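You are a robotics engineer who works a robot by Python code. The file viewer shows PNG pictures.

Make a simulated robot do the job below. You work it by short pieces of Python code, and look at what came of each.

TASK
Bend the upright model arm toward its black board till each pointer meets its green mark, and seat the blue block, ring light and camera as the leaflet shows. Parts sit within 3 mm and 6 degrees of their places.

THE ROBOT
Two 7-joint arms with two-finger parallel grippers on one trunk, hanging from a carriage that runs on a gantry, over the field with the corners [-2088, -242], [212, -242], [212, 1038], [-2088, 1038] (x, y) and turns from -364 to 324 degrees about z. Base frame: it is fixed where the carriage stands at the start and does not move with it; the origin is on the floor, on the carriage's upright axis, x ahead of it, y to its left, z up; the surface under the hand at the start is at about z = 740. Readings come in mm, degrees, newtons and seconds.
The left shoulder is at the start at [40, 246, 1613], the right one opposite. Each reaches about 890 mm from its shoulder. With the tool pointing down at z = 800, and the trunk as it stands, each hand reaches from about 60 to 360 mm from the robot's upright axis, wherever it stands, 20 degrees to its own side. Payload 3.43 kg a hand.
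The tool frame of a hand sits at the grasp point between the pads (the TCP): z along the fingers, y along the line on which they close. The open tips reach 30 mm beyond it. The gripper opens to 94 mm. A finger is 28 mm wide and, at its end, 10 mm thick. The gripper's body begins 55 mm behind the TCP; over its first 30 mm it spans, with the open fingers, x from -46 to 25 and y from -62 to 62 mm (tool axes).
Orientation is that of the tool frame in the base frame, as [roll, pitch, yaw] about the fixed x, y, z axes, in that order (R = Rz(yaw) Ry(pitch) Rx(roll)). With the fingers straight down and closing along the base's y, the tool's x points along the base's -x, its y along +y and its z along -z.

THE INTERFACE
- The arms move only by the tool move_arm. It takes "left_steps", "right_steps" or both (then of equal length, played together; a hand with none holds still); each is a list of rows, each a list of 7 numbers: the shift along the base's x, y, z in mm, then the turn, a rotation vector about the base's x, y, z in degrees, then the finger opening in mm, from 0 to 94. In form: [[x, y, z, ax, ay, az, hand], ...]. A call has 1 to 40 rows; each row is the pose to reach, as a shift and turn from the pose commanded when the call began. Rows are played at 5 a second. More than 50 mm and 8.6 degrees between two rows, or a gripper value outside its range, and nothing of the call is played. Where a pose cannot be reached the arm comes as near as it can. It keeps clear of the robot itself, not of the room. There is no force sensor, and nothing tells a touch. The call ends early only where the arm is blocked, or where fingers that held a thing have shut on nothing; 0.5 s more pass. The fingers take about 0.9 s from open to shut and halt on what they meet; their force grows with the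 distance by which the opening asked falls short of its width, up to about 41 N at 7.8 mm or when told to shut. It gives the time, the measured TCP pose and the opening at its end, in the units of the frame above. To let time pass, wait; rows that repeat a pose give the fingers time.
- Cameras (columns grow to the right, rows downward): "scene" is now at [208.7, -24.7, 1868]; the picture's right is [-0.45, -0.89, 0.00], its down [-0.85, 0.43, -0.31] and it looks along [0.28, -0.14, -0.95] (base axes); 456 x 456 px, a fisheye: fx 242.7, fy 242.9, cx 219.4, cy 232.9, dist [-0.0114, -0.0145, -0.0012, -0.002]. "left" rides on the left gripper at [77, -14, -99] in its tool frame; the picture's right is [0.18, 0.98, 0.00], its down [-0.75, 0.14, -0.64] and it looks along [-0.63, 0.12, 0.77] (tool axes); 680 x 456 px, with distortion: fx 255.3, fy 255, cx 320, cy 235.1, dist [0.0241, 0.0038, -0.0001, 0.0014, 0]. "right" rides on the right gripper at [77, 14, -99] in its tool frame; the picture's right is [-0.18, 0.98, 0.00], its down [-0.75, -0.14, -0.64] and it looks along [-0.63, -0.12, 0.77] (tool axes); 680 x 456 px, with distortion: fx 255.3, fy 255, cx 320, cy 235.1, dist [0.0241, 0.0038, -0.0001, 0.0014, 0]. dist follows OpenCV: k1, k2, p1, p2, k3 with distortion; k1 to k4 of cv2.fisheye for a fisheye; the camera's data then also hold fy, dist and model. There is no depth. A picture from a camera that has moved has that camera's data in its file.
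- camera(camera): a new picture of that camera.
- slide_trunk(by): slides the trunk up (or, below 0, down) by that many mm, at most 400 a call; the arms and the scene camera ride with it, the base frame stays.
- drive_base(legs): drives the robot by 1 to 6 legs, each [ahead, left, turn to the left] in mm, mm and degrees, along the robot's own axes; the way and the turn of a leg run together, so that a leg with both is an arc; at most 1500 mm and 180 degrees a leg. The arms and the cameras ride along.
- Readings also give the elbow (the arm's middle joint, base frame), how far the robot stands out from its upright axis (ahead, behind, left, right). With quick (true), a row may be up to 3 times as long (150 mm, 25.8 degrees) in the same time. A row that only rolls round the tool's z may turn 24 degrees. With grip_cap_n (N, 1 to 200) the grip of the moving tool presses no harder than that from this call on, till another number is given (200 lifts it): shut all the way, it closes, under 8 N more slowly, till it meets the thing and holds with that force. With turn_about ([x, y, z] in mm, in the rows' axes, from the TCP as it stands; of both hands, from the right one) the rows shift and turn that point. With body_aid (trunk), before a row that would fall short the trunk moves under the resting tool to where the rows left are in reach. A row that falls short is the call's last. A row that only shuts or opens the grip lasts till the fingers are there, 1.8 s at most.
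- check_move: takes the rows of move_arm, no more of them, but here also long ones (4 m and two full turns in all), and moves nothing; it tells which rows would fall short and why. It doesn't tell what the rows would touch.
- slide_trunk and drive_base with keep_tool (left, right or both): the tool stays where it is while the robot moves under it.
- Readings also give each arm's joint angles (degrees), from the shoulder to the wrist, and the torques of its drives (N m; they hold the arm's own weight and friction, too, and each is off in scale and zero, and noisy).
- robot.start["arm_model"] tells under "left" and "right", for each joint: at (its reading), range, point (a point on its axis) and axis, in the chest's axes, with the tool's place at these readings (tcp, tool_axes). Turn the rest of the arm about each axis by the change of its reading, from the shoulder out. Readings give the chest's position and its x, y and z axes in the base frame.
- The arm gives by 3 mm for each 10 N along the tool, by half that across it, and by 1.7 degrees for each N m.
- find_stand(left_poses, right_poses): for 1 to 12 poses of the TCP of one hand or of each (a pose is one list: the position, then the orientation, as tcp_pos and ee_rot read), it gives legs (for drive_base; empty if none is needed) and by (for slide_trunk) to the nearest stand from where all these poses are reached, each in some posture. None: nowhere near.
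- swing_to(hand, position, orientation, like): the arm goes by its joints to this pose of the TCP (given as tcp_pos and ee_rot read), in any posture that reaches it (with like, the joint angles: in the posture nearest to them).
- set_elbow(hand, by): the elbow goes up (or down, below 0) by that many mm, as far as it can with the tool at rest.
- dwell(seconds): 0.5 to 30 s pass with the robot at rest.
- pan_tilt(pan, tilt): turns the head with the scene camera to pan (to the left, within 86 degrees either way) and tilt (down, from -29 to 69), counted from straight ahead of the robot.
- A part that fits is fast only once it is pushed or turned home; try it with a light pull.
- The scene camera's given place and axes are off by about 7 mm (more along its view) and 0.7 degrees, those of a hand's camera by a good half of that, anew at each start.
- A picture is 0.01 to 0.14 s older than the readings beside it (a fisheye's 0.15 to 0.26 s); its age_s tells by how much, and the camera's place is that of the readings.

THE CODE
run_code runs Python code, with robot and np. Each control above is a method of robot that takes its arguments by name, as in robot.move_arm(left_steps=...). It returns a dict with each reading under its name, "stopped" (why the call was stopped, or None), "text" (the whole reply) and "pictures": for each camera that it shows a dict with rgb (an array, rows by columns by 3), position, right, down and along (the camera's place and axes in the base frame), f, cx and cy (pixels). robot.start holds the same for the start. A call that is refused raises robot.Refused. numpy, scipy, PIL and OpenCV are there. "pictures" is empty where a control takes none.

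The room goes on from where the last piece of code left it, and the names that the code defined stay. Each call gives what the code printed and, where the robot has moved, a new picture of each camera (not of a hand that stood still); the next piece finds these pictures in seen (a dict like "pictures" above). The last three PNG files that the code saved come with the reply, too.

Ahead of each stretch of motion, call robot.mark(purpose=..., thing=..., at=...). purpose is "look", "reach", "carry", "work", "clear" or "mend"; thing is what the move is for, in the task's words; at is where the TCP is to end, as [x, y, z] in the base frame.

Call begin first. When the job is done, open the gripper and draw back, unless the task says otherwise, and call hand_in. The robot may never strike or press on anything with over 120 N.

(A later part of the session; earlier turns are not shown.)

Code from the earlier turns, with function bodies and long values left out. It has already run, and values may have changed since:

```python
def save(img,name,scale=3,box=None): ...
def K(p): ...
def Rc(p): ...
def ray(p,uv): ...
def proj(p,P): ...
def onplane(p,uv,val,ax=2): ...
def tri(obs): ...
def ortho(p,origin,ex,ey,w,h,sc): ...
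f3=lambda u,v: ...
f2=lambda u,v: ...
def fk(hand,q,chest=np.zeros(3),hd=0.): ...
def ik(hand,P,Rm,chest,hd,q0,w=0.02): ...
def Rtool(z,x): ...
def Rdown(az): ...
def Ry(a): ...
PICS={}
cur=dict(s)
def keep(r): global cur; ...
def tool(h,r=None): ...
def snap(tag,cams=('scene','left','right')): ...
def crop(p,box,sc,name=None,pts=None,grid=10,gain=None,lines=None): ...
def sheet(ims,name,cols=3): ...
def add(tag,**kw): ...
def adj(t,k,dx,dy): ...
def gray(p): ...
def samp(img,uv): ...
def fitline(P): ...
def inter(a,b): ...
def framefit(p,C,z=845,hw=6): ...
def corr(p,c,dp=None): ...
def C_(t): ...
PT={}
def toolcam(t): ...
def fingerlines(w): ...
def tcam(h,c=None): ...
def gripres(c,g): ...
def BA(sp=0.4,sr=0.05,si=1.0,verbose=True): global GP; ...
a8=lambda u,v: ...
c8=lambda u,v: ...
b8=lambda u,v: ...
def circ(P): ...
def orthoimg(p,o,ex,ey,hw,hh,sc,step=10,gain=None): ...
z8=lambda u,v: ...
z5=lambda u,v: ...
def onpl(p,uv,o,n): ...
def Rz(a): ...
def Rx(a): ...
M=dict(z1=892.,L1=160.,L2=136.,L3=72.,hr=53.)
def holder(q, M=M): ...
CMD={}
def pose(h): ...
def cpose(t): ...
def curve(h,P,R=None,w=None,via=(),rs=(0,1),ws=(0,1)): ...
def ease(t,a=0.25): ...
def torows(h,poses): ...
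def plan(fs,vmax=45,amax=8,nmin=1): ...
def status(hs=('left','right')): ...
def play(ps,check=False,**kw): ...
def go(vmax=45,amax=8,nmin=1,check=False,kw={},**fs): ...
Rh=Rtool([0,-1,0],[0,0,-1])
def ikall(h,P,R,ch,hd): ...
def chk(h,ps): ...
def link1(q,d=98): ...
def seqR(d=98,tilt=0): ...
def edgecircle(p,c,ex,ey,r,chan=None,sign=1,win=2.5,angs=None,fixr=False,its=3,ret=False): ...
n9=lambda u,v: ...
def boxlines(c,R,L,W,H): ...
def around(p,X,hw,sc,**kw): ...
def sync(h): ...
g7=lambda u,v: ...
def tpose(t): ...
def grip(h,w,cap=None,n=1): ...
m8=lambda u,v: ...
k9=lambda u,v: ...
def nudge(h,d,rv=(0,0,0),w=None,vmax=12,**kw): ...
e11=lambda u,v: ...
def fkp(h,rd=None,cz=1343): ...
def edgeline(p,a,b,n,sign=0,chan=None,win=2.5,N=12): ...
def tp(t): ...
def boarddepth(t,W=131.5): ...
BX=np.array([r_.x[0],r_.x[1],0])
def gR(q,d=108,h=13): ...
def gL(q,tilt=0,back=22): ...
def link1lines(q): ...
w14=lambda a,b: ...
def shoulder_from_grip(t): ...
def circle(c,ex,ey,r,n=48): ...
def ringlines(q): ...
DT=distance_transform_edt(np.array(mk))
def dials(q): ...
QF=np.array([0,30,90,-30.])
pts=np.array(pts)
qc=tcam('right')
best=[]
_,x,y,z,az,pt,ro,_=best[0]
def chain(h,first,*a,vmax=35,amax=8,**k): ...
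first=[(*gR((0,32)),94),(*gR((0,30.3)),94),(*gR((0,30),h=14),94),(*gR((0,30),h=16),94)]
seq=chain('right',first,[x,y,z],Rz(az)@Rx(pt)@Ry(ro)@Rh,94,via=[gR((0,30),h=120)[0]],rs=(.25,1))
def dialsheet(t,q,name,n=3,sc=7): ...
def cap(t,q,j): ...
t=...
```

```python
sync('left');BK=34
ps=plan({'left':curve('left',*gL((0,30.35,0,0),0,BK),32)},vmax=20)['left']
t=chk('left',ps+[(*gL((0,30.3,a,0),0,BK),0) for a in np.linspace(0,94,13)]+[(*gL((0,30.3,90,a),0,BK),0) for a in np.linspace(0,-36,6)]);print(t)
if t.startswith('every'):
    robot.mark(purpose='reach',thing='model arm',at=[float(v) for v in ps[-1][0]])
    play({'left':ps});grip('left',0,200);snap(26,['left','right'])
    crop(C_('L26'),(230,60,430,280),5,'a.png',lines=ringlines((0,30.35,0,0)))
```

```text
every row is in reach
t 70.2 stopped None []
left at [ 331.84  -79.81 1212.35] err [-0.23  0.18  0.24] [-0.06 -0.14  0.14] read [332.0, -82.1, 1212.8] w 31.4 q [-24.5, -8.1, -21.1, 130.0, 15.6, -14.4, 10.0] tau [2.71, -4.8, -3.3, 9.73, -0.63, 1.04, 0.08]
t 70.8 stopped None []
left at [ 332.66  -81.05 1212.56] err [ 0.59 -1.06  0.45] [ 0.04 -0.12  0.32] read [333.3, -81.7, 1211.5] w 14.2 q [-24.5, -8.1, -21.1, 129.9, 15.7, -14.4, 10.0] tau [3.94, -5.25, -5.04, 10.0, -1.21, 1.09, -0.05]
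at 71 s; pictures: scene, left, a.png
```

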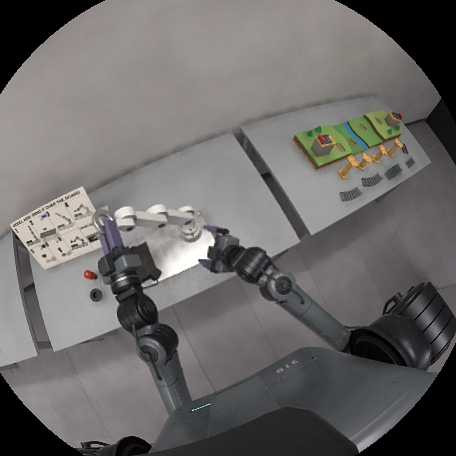

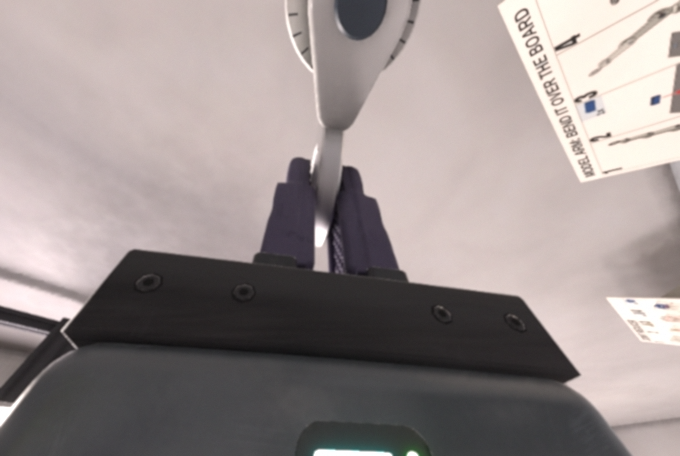

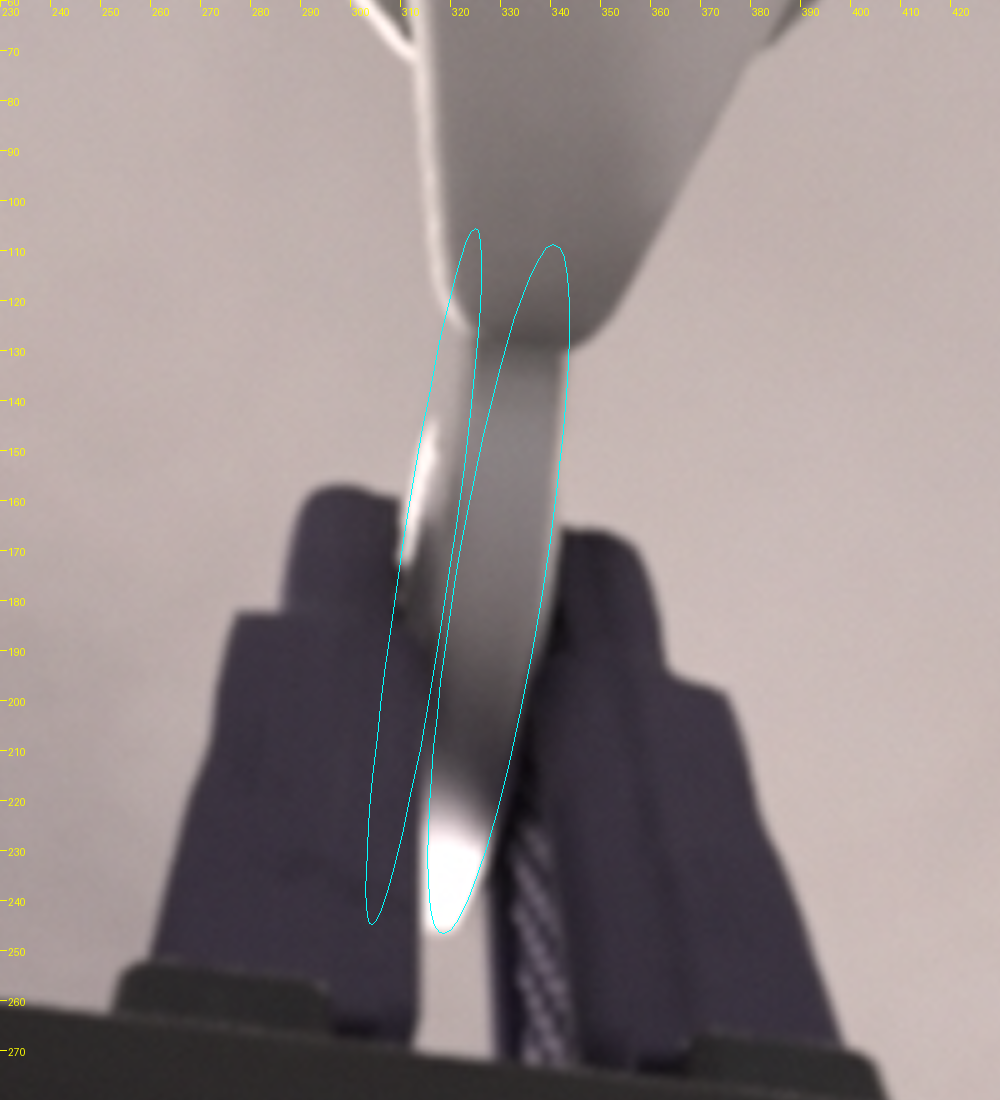

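```python
print(cur['left_grip_width'])
robot.mark(purpose='work',thing='model arm',at=[float(v) for v in gL(QF,0,BK)[0]])
play({'left':[(*gL((0,30.3,45*ease(i/11),0),0,BK),0) for i in range(1,12)]})
snap(27)
dialsheet('R27',(0,30.3,45,0),'a.png',3)
```

```text
14.2
t 73.4 stopped None []
left at [ 446.46  -81.07 1095.09] err [15.19 -1.08 13.89] [-1.4   0.67  0.56] read [447.6, -81.5, 1095.3] w 14.5 q [-26.5, -1.4, -0.1, 114.8, -0.9, 3.0, 74.9] tau [-5.46, -4.33, -15.46, -4.48, -6.9, -4.27, -0.79]
at 73 s; pictures: scene, right, left, a.png
```

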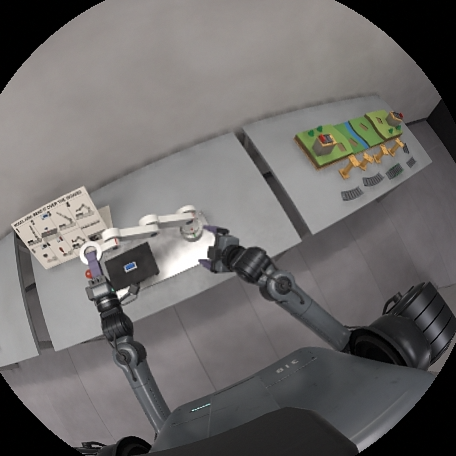

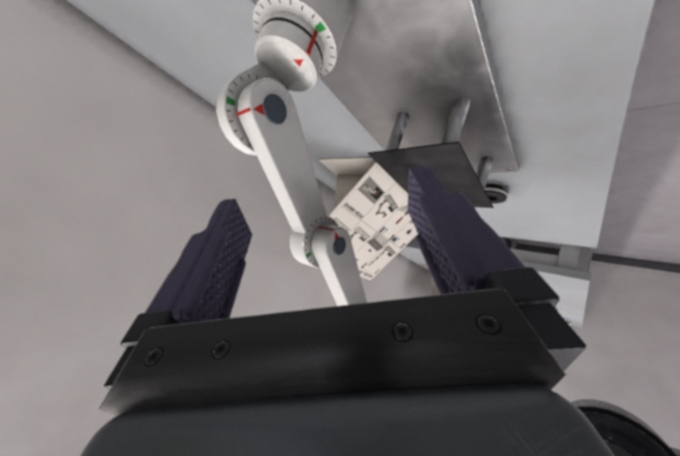

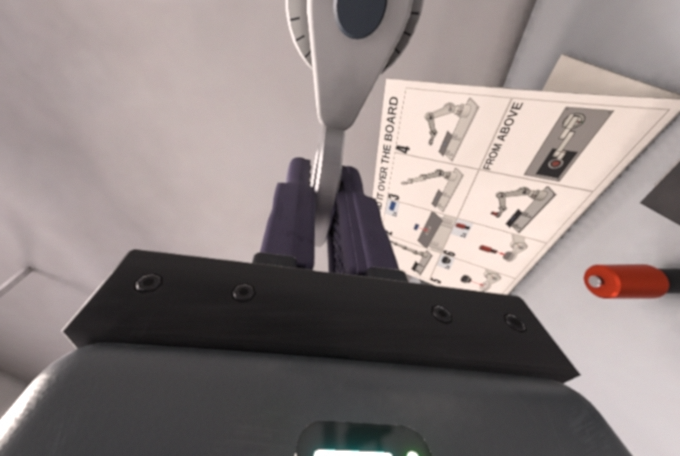

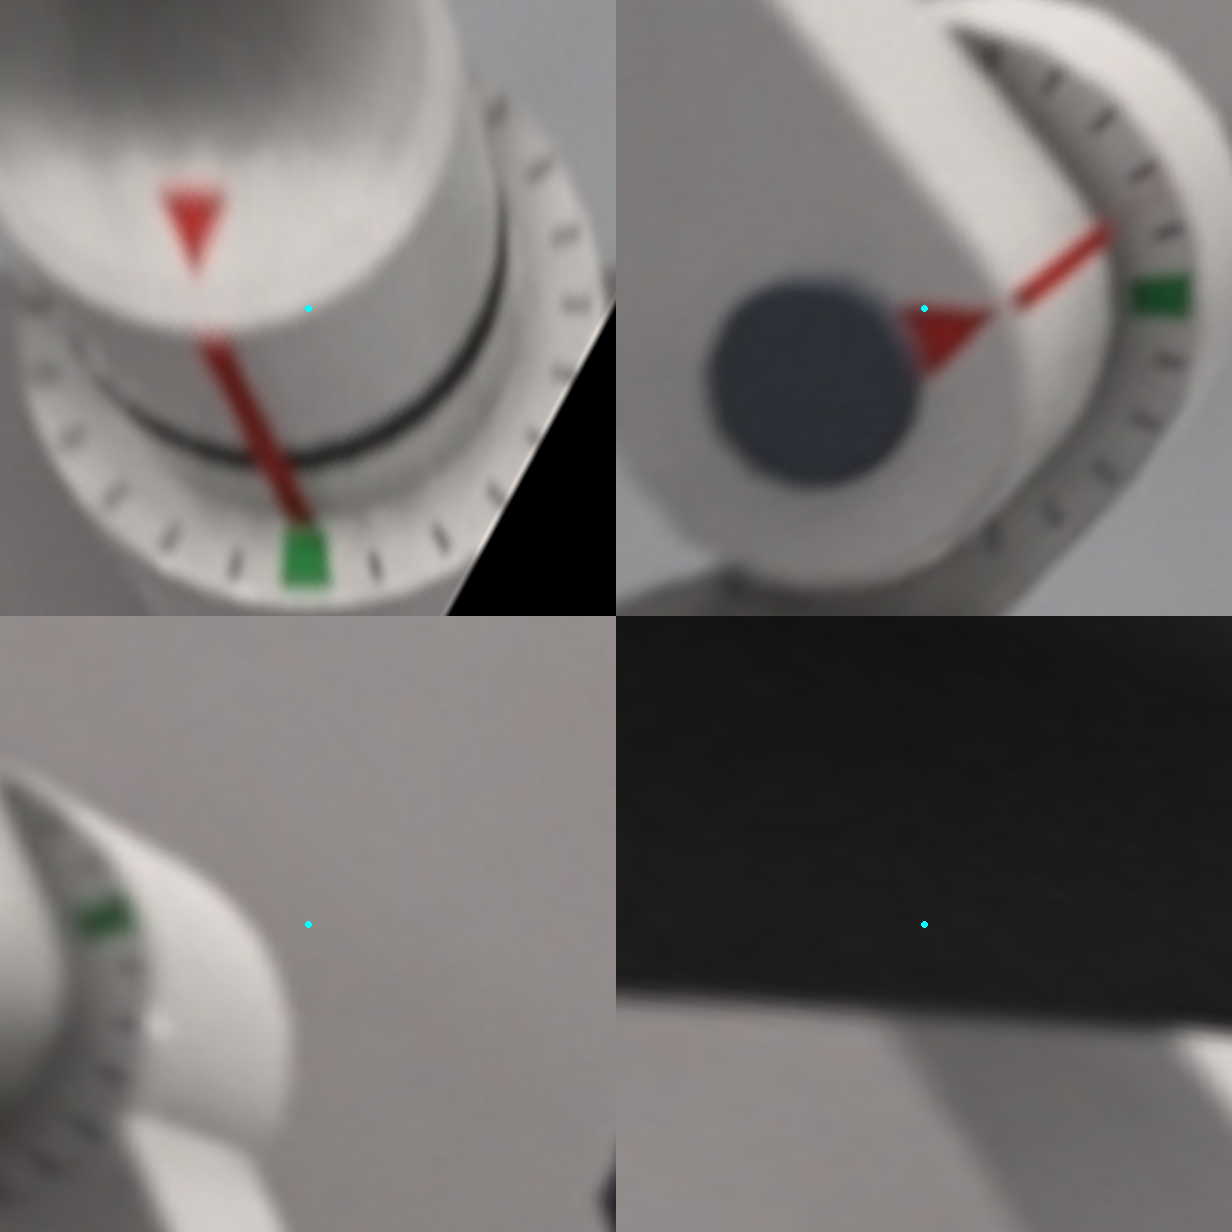

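```python
a,b=cap('R27',(0,51,0,0),0),cap('R27',(0,51,0,0),1);d=b[0]-a[0];print(a,b,np.degrees(np.arctan2(d[0],d[2])),np.hypot(d[0],d[2]))
def wrist_in_hand(t):
    c,r,e=edgecircle(tp(t),[75,0,24],[1,0,0],[0,1,0],8.8,chan=(1,0,0),win=2.5,its=4,fixr=True);return c,e
for t in('L26','L27'):
    c,e=wrist_in_hand(t);P,R=tpose(t);W=P+R@c;d=W-BX-[0,0,M['z1']];print(t,c,e,W,np.degrees(np.arctan2(d[0],d[2])),np.hypot(d[0],d[2]),np.degrees(np.arctan2(*(P-W)[[0,2]])))
dialsheet('R27',(0,51,0,0),'a.png',2)
```

```text
(array([ 143.43, -155.99,  888.99]), np.float64(13.537406892916584), np.float64(0.1334112769647211)) (array([ 267.63, -127.99,  990.44]), np.float64(10.963676237650837), np.float64(0.1484620223668287)) 50.75812252135022 160.3651541018407
L26 [73.63  0.3  24.  ] 0.23065429757295686 [ 295.98 -105.22 1148.78] 30.51265293298131 302.1150161088758 29.902657088955344
L27 [73.69  0.09 24.  ] 0.13666127800736927 [ 375.23 -106.21 1077.75] 50.87308569501262 299.8956540951839 76.3117276896588
at 73 s; pictures: a.png
```

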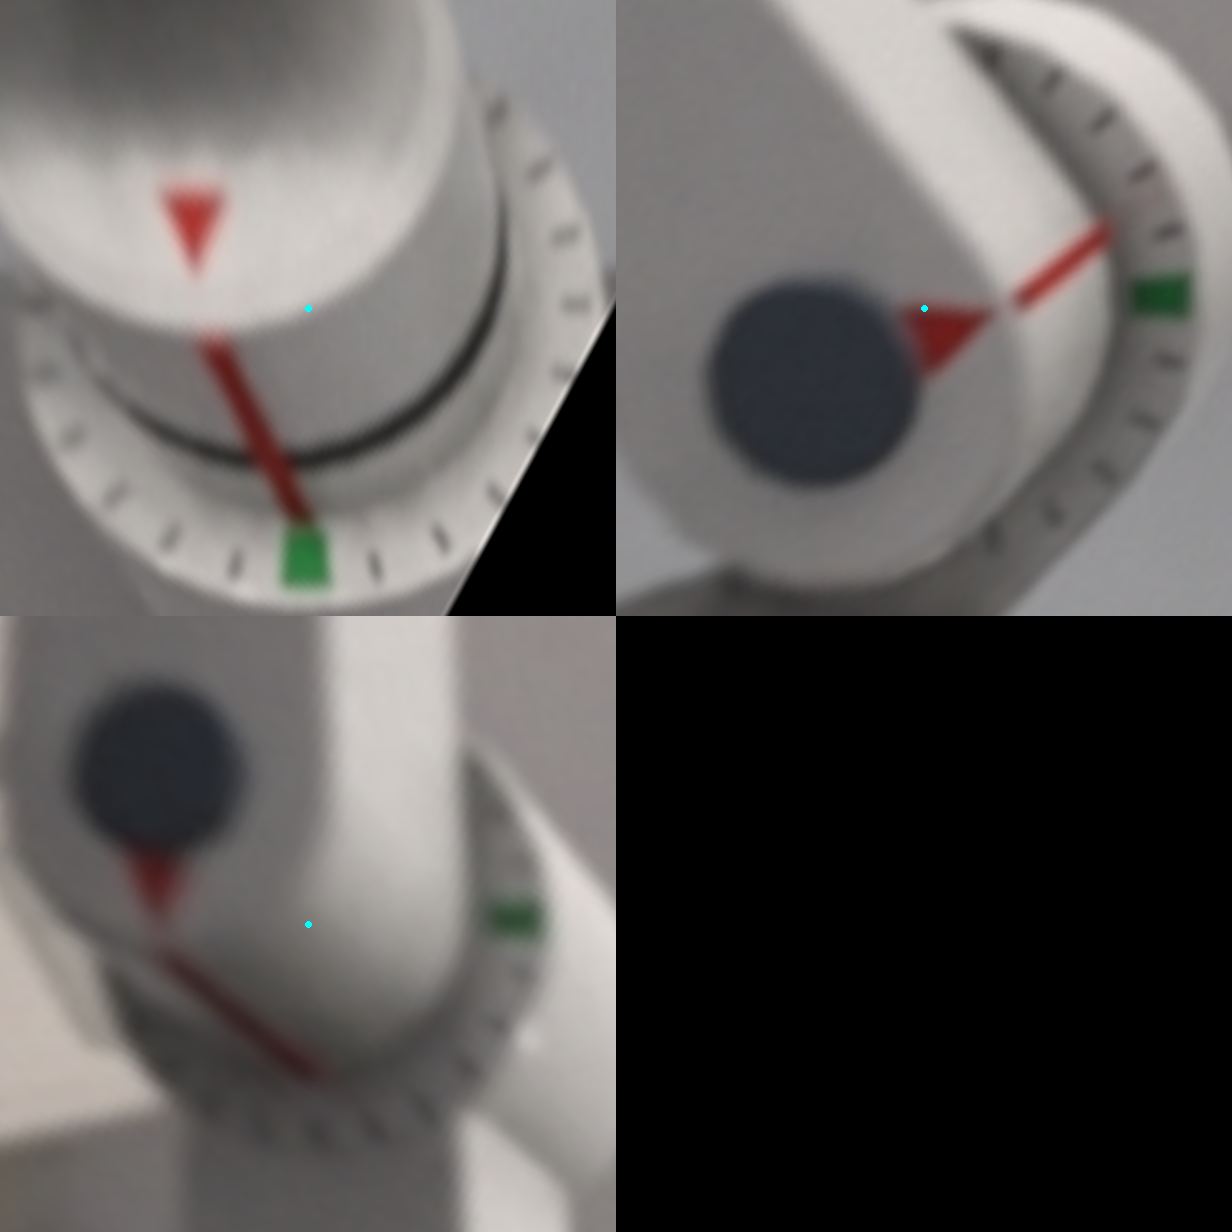

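```python
qa=np.array([0,50.8,0,25.5]);qb=np.array([0,29.3,0,-1.0])
Pa,Ra=gL(qa,0,BK)
seq=[((CMD['left'][0]+Pa)/2,Ra,0),(Pa,Ra,0)]+[(*gL(qa+(qb-qa)*ease(i/11),0,BK),0) for i in range(1,12)]
t=chk('left',seq);print(t)
if t.startswith('every'):
    robot.mark(purpose='mend',thing='model arm',at=[float(v) for v in seq[-1][0]])
    play({'left':seq});snap(28)
    def qest(n,q):
        a,b=cap(f'R{n}',q,0),cap(f'R{n}',q,1);d=b[0]-a[0];print('shoulder',np.degrees(np.arctan2(d[0],d[2])),np.hypot(d[0],d[2]),a[2],b[2])
        c,e=wrist_in_hand(f'L{n}');P,R=tpose(f'L{n}');W=P+R@c;d=W-BX-[0,0,M['z1']];print('wrist',c,W,np.degrees(np.arctan2(d[0],d[2])),np.hypot(d[0],d[2]),np.degrees(np.arctan2(*(P-W)[[0,2]])))
    qest(28,(0,30,0,0));dialsheet('R28',(0,30,0,0),'a.png',2)
```

```text
every row is in reach
t 76.3 stopped None []
left at [ 326.95  -81.21 1212.5 ] err [ 1.99 -1.22 -3.66] [ 0.25 -0.13  0.53] read [326.3, -80.7, 1212.7] w 13.9 q [-24.4, -8.7, -22.4, 129.6, 17.0, -14.1, 6.7] tau [6.22, -6.42, -6.85, 11.69, -2.37, 1.81, -0.02]
shoulder 30.153074024411932 163.529435768802 0.11619889382664628 0.5888306029483839
wrist [73.59  0.53 24.  ] [ 292.89 -105.24 1147.27] 30.14997779037546 299.2574347329115 27.57269058134992
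at 76 s; pictures: scene, right, left, a.png
```

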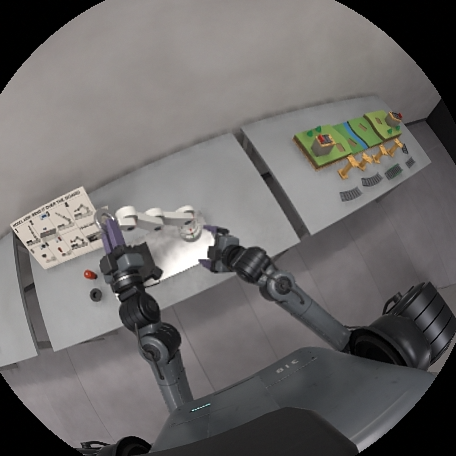

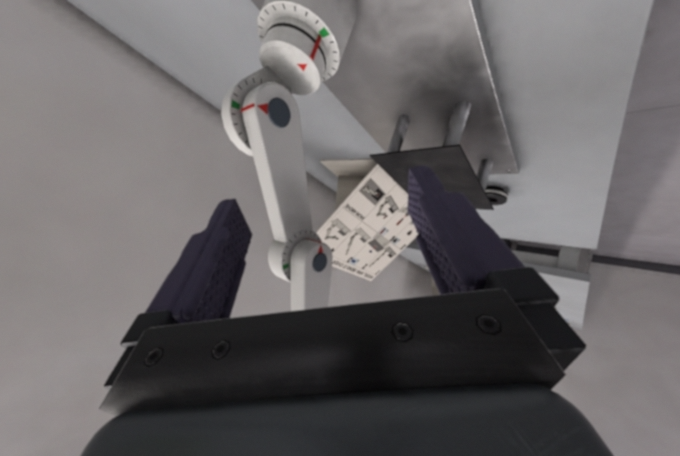

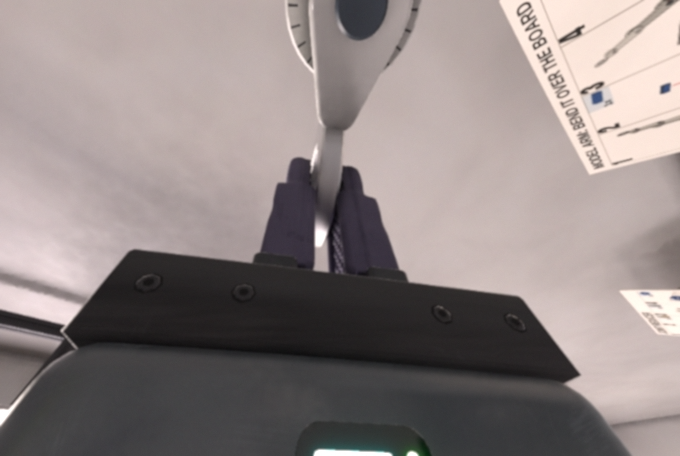

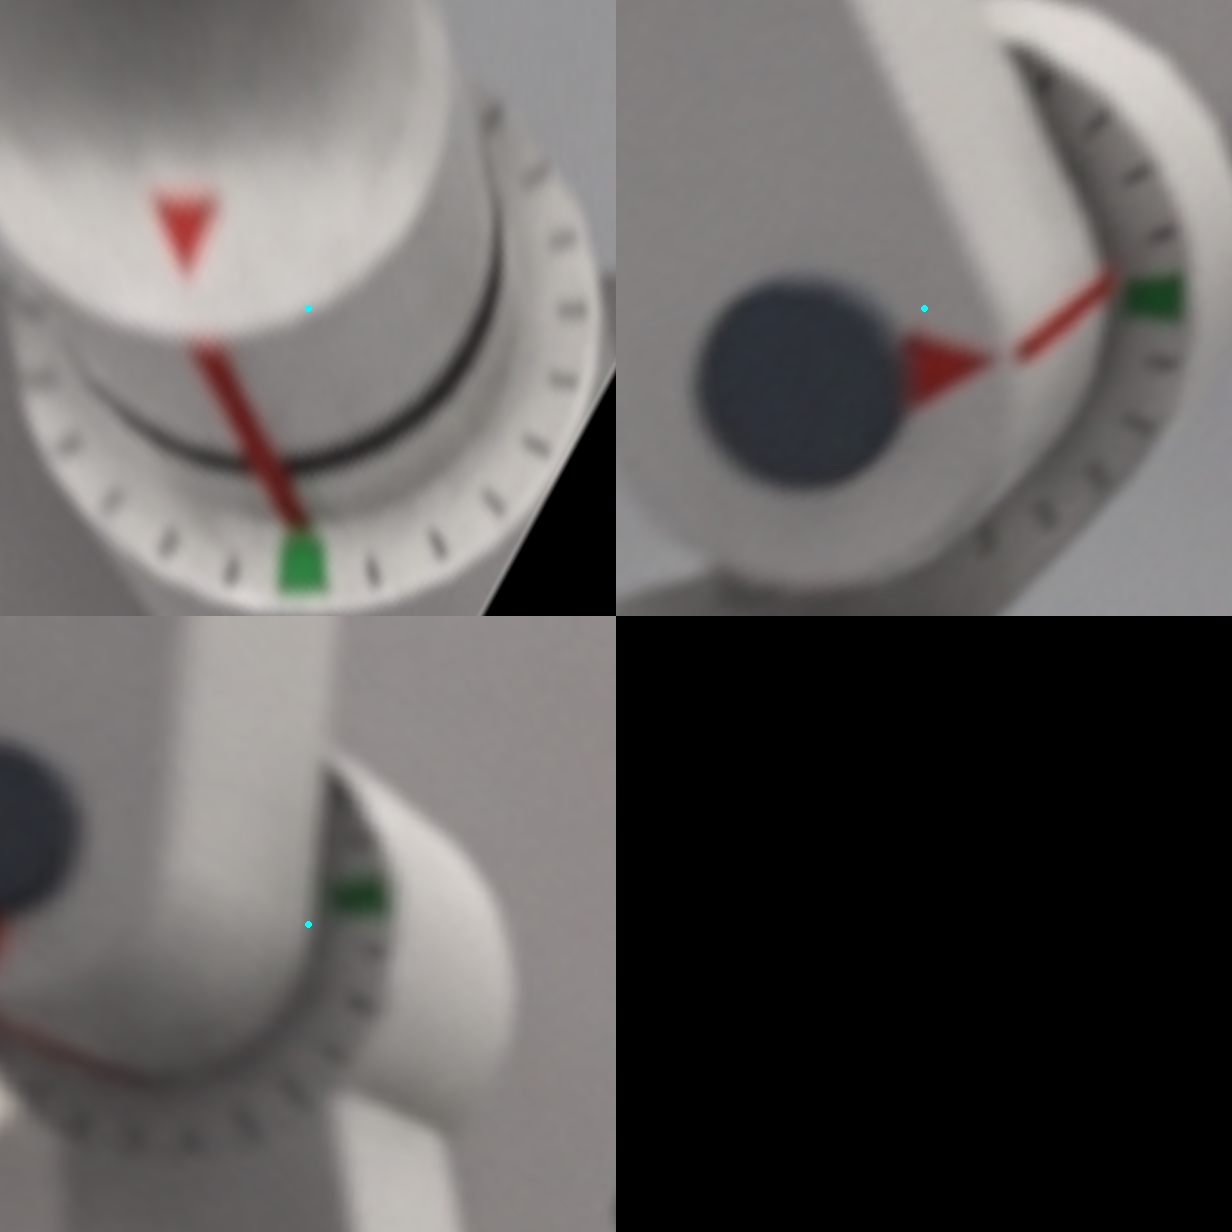

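```python
qest(28,(0,37,0,0))
a,b=cap('R28',(0,37,0,0),0),cap('R28',(0,37,0,0),1);d=b[0]-a[0];qs=np.degrees(np.arctan2(d[0],d[2]))-0.3;print(qs)
sync('right')
P,R=gR((-0.2,qs))
ps=plan({'right':curve('right',P,R,78,via=[gR((0,qs),h=130)[0]],rs=(0,.7))},vmax=30)
t=chk('right',ps['right']+[(*gR((0,27)),0)]);print(t)
if t.startswith('every') and 35<qs<39:
    robot.mark(purpose='mend',thing='model arm',at=[float(v) for v in P])
    play(ps);snap(29,['right']);print(shoulder_from_grip('R29'))
    q=tp('R29');a=edgeline(q,[60,-25,2.5],[0,-23,2.5],[0,1,0],0,win=5);b=edgeline(q,[60,25,2.5],[0,23,2.5],[0,1,0],0,win=5);print(((a+b)/2)[:,1],(b-a)[:,1])
```

```text
shoulder 37.12542261663785 161.09445029639497 0.11619889382664628 0.13602239754666812
wrist [73.59  0.53 24.  ] [ 292.89 -105.24 1147.27] 30.14997779037546 299.2574347329115 27.57269058134992
36.82542261663785
every row is in reach
t 80.9 stopped None []
right at [ 206.79 -154.48  975.86] err [-0.58 -0.26  0.91] [-0.11  0.01 -0.31] read [206.6, -155.1, 975.5] w 77.9 q [5.3, -8.9, -44.0, 60.5, 48.3, 15.3, -24.3] tau [8.97, -8.46, -1.37, 8.22, 0.41, 0.92, -0.06]
(array([36.6 , 36.64, 36.59, 36.55, 36.49, 36.48, 36.56, 35.9 , 34.62, 34.64, 34.75, 35.23]), np.float64(33.89887802750364), array([49.17, 48.85, 48.42, 48.01, 47.55, 47.24, 46.93, 48.64, 52.04, 51.75, 51.32, 49.64]))
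[ 0.79  0.8   0.74  0.66  0.57  0.64 -2.16 -2.31 -2.23 -1.34  0.26  0.73] [49.22 48.85 48.22 47.75 47.26 46.93 52.24 51.83 51.05 48.85 44.83 43.18]
at 81 s; pictures: scene, right
```

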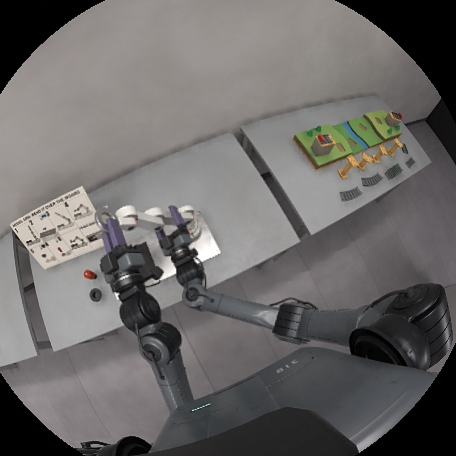

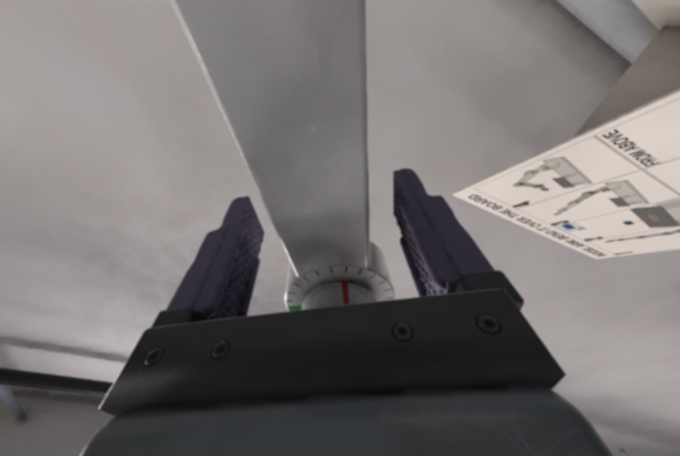

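```python
grip('right',0,200)
n=6
sr=[(*gR((-0.1,36.8+(26.8-36.8)*ease(i/n))),0) for i in range(1,n+1)]
sl=[(*gL((0,36.1+(29.6-36.1)*ease(i/n),-14.3,5.5),0,BK),0) for i in range(1,n+1)]
print(sl[0][0]-CMD['left'][0])
play(dict(left=sl,right=sr),check=True)
if 45<cur['right_grip_width']<54:
    robot.mark(purpose='mend',thing='model arm',at=[float(v) for v in sr[-1][0]])
    play(dict(left=sl,right=sr));snap(30);print(shoulder_from_grip('R30'))
```

```text
t 82.1 stopped None []
right at [ 206.96 -153.21  973.9 ] err [-0.41  1.01 -1.05] [ 0.03  0.05 -0.25] read [205.7, -154.0, 973.2] w 50.8 q [5.3, -8.9, -43.9, 60.4, 48.2, 15.3, -24.3] tau [10.75, -9.17, -0.79, 9.24, 0.96, 1.53, -0.03]
[-4.45  0.   -0.24]
6 every row is in reach
t 83.7 stopped None []
left at [ 285.11  -78.99 1232.6 ] err [-0.08  1.   -0.17] [-0.14 -0.01  0.34] read [285.8, -81.0, 1232.8] w 13.9 q [-19.7, -7.3, -33.4, 128.6, 29.3, -14.3, -5.9] tau [6.78, -6.64, -2.45, 10.39, -0.93, 1.58, 0.09]
right at [ 195.87 -154.16  982.14] err [ 4.57 -0.09 -2.76] [0.33 1.44 0.01] read [195.4, -154.5, 981.1] w 50.9 q [3.3, -6.9, -42.2, 65.6, 45.3, 14.0, -18.3] tau [13.38, -6.38, 2.51, 14.08, 3.27, 3.23, 0.81]
(array([30.45, 30.29, 30.18, 30.17, 30.13, 30.03, 29.97, 30.78, 28.87, 29.79, 29.7 , 29.22]), np.float64(28.04439817508719), array([49.14, 48.73, 48.39, 47.97, 47.5 , 47.27, 46.92, 48.67, 50.31, 47.17, 46.41, 43.95]))
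at 84 s; pictures: scene, right, left
```

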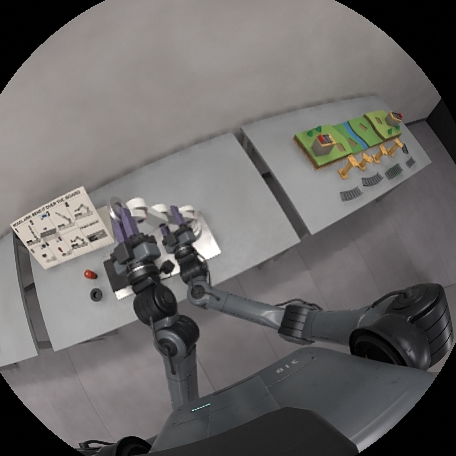

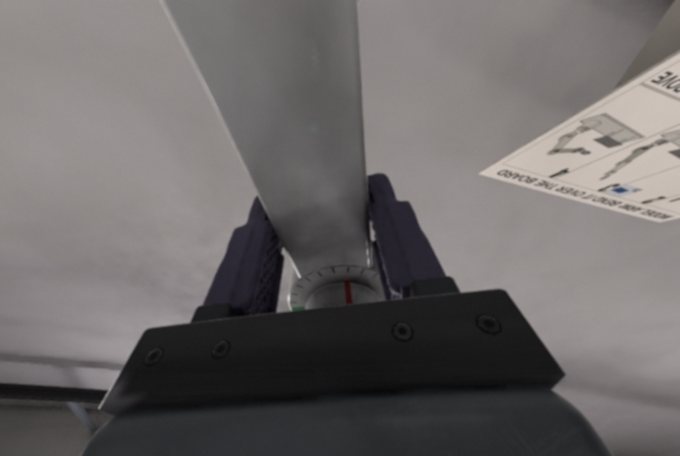

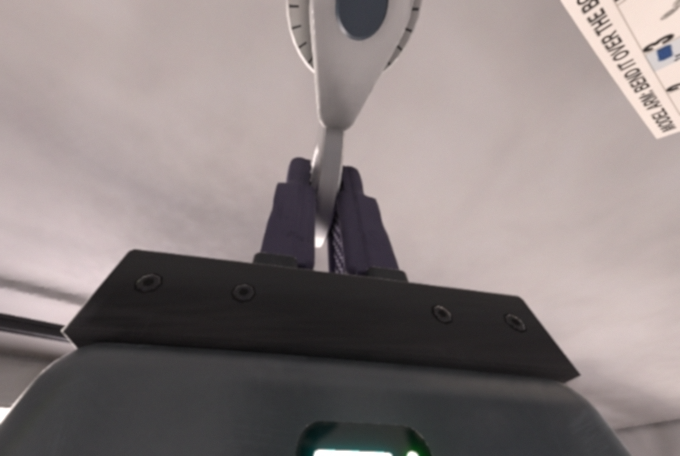

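```python
robot.mark(purpose='work',thing='model arm',at=[float(v) for v in gL(QF,0,BK)[0]])
n=8
sl=[(*gL((0,30,-14.3+30.3*ease(i/n),5),0,BK),0) for i in range(1,n+1)]
t=chk('left',sl+[(*gL((0,30,a,5),0,BK),0) for a in np.linspace(20,93,11)]+[(*gL((0,30,90,a),0,BK),0) for a in np.linspace(0,-36,6)]);print(t)
if t.startswith('every'):
    play(dict(left=sl));snap(31);print(shoulder_from_grip('R31')[0][:7])
    sheet([crop(PICS[t],(275,250,400,320),6) for t in('R30','R31')],'a.png',1)
```

```text
every row is in reach
t 85.8 stopped None []
left at [ 377.09  -79.35 1175.54] err [-4.49  0.64  4.03] [-0.59  0.74 -0.53] read [376.1, -81.0, 1175.6] w 13.9 q [-24.5, 3.2, -16.8, 126.9, 15.4, -10.5, 44.4] tau [2.01, -0.52, 2.74, 8.43, 1.88, 0.72, -0.23]
[30.41 30.29 30.18 30.16 30.07 30.05 30.02]
at 86 s; pictures: scene, left, a.png
```

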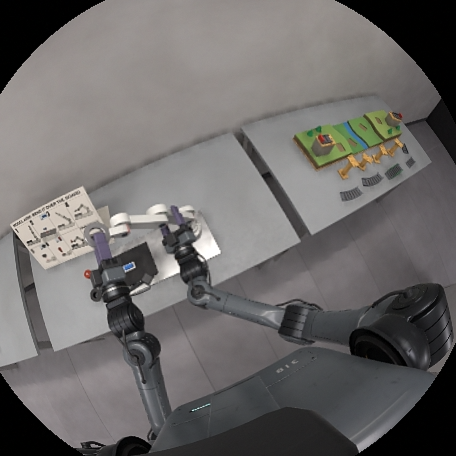

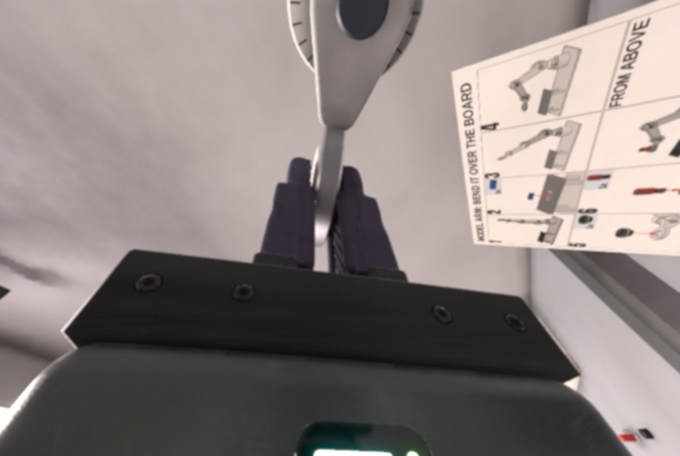

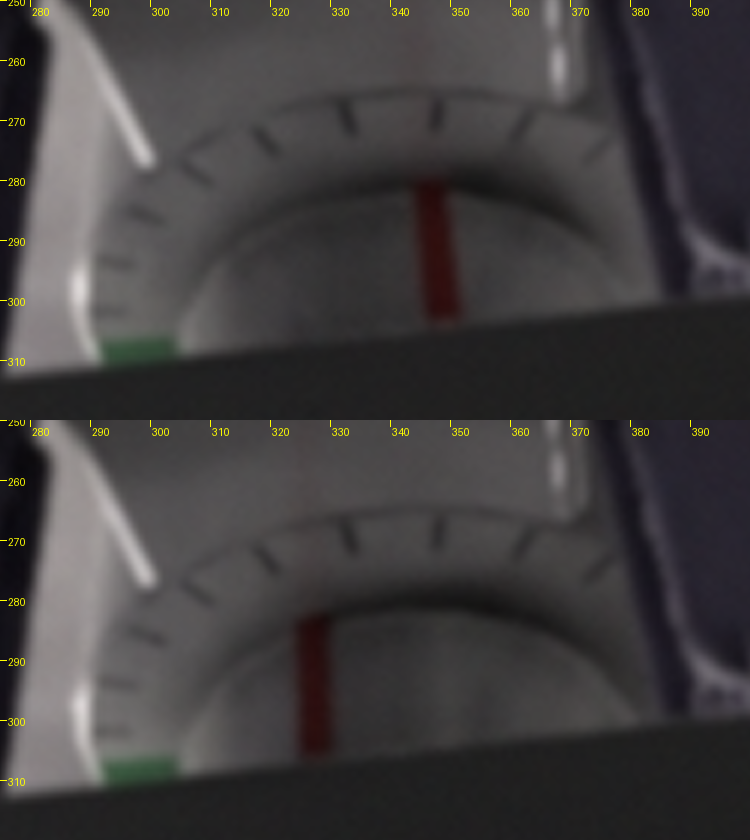

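```python
n=16
sl=[(*gL((0,30,16+76*ease(i/n,.18),5),0,BK),0) for i in range(1,n+1)]
play(dict(left=sl));snap(32);print(shoulder_from_grip('R32')[0][:7])
def qfromleft(t):
    c,e=wrist_in_hand(t);P,R=tpose(t);c=c*[75/c[0],1,1];W=P+R@c;d=(W-BX-[0,0,M['z1']])[[0,2]];D_=np.linalg.norm(d)
    el=np.arccos((D_**2-M['L1']**2-M['L2']**2)/(2*M['L1']*M['L2']));sh=np.arctan2(*d)-np.arctan2(M['L2']*np.sin(el),M['L1']+M['L2']*np.cos(el))
    tot=np.arctan2(*(P-W)[[0,2]]);return np.degrees([sh,el,tot-sh-el,tot]),c
print(qfromleft('L32'))
sheet([crop(PICS[t],(275,250,400,320),6) for t in('R31','R32')],'a.png',1)
```

```text
t 89.3 stopped None []
left at [402.75 -81.45 914.13] err [ 1.54 -1.46  6.39] [-0.87  0.76 -0.3 ] read [403.4, -81.9, 914.4] w 13.9 q [-15.7, -6.3, 1.9, 76.1, -5.5, 30.2, 119.5] tau [3.71, -3.34, -3.02, 4.5, -0.07, -0.86, -0.5]
[30.78 30.63 30.52 30.52 30.39 30.36 30.31]
(array([ 29.26,  89.65,   9.01, 127.92]), array([75.,  0., 24.]))
at 89 s; pictures: scene, left, a.png
```

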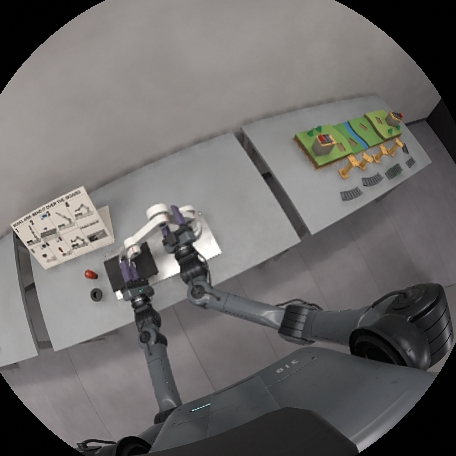

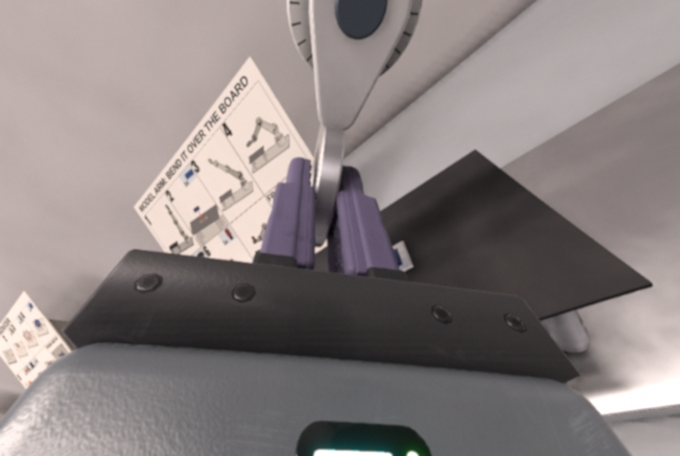

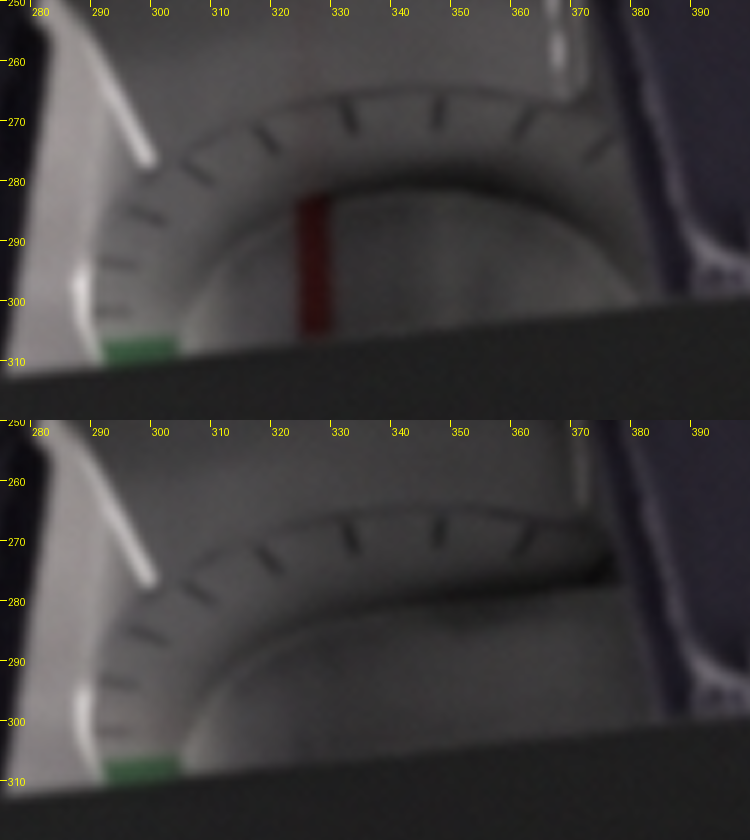

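```python
OBSP=(np.array([120,-10,1010.]),Rz(26)@Rx(44)@Ry(38)@Rh)
first=[(*gR((0,28.5)),0),(*gR((0,30.1)),94),(*gR((0,30.1),h=13.5),94),(*gR((0,30.1),h=14),94),(*gR((0,30.1),h=16),94)]
sr=chain('right',first,*OBSP,94,via=[gR((0,30),h=120)[0]],rs=(.25,1))
n=len(sr)-4
sl=[(*gL((0,30,90.7,6),0,BK),0),(*gL((0,30,90,6.5),0,BK),0),(*gL((0,30,90,6),0,BK),0),(*gL((0,30,90,5.5),0,BK),0)]+[(*gL((0,30,90.3,5.5-34.5*ease(i/n)),0,BK),0) for i in range(1,n+1)]
t=robot.check_move(left_steps=torows('left',sl),right_steps=torows('right',sr))['text'];print(t)
if t.startswith('every'):
    play(dict(left=sl,right=sr));snap(33);print(qfromleft('L33'))
    def qcaps(t,q=QF):
        C=[cap(t,q,j) for j in range(3)];d1=C[1][0]-C[0][0];d2=C[2][0]-C[1][0]
        a1,a2=np.degrees(np.arctan2(d1[0],d1[2])),np.degrees(np.arctan2(d2[0],d2[2]));print('caps',a1,a2-a1,np.hypot(d1[0],d1[2]),np.hypot(d2[0],d2[2]),[c[2] for c in C])
    qcaps('R33');dialsheet('R33',QF,'a.png')
```

```text
every row is in reach
t 93.1 stopped None []
left at [419.15 -81.73 955.11] err [ 0.7  -1.74  0.38] [-0.1   1.5  -0.15] read [418.4, -82.0, 954.4] w 14.0 q [-19.7, 1.0, -6.2, 87.7, 5.4, 22.1, 93.8] tau [3.13, -1.29, -2.0, 8.3, 0.02, 0.43, -0.83]
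right at [ 117.25  -10.73 1010.57] err [-2.75 -0.73  0.57] [ 0.02  0.05 -0.22] read [118.9, -11.2, 1009.8] w 94.2 q [-11.4, 28.5, -38.3, 121.9, 6.2, -51.9, -19.0] tau [4.79, 1.78, 2.07, 9.01, 0.41, 0.61, -0.05]
(array([ 29.67,  89.35, -25.61,  93.42]), array([75.  , -0.77, 24.  ]))
caps 30.277734915091276 89.3642673251831 160.95570864127978 140.83600048531042 [np.float64(0.09124277595944097), np.float64(0.17648076404561852), np.float64(0.310442689670932)]
at 93 s; pictures: scene, right, left, a.png
```

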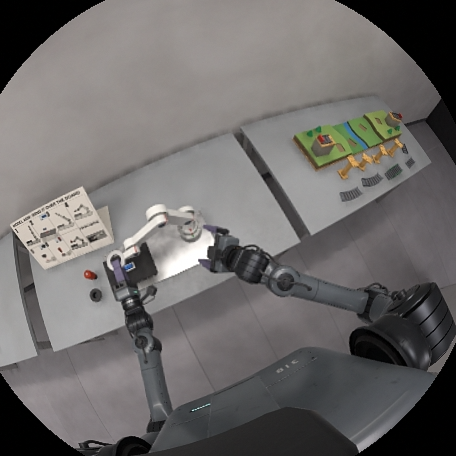

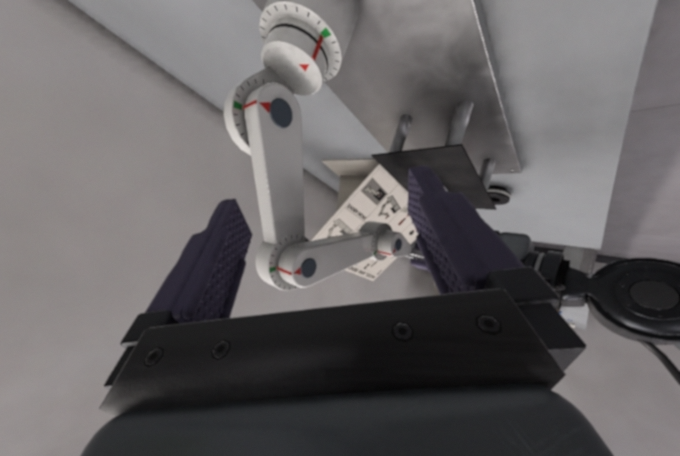

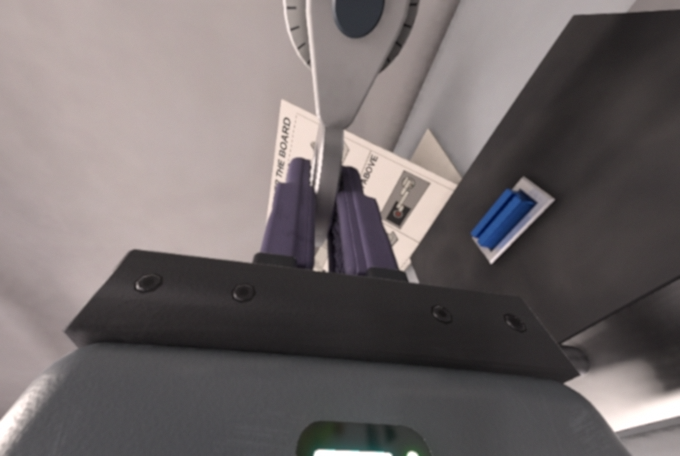

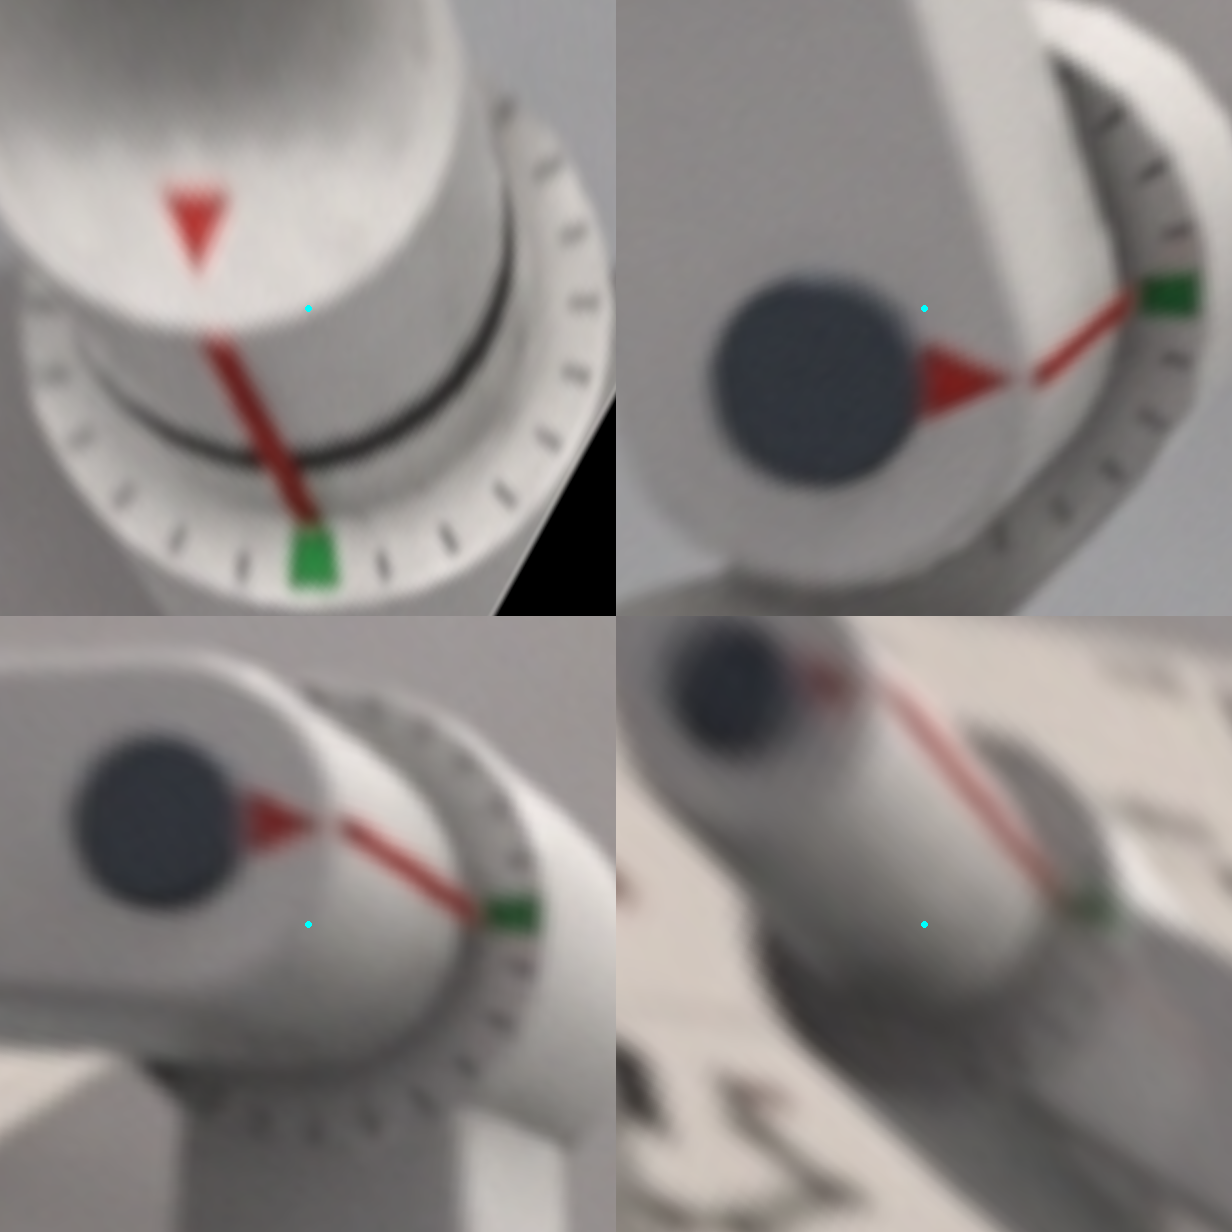

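```python
play({'left':[(*gL((0,30,90.3+.6*a,-29-4.1*a),0,BK),0) for a in(.3,.7,1)]});snap(34);print(qfromleft('L34'));qcaps('R34')
dialsheet('R34',QF,'a.png')
sheet([orthoimg(tp(t),[62,0,47.5],[0,1,0],[-1,0,0],32,22,12,step=5) for t in('L26','L34')],'b.png',1)
def modellines():
    return [np.array([PT[f'F{i}'] for i in(1,2,3,4,1)]),np.array([PT[f'B{i}'] for i in(1,2,3,4,1)])]
crop(C_('L34'),(280,0,680,360),3,'c.png',lines=modellines()+ringlines(QF),grid=20)
```

```text
t 94.0 stopped None []
left at [418.46 -80.56 958.27] err [ 0.79 -0.57  0.23] [-0.27  1.76 -0.15] read [420.2, -81.0, 959.2] w 14.0 q [-19.9, 1.5, -6.9, 88.5, 6.4, 21.7, 91.0] tau [2.01, -0.78, -2.47, 6.46, 0.02, -0.14, -1.09]
(array([ 29.59,  89.96, -29.31,  90.24]), array([75.  , -0.78, 24.  ]))
caps 30.165962848248395 89.34814657320615 161.00112696727098 140.868378478272 [np.float64(0.10943674992459673), np.float64(0.19299962184841757), np.float64(0.32299872515617967)]
at 94 s; pictures: scene, left, a.png, b.png, c.png
```

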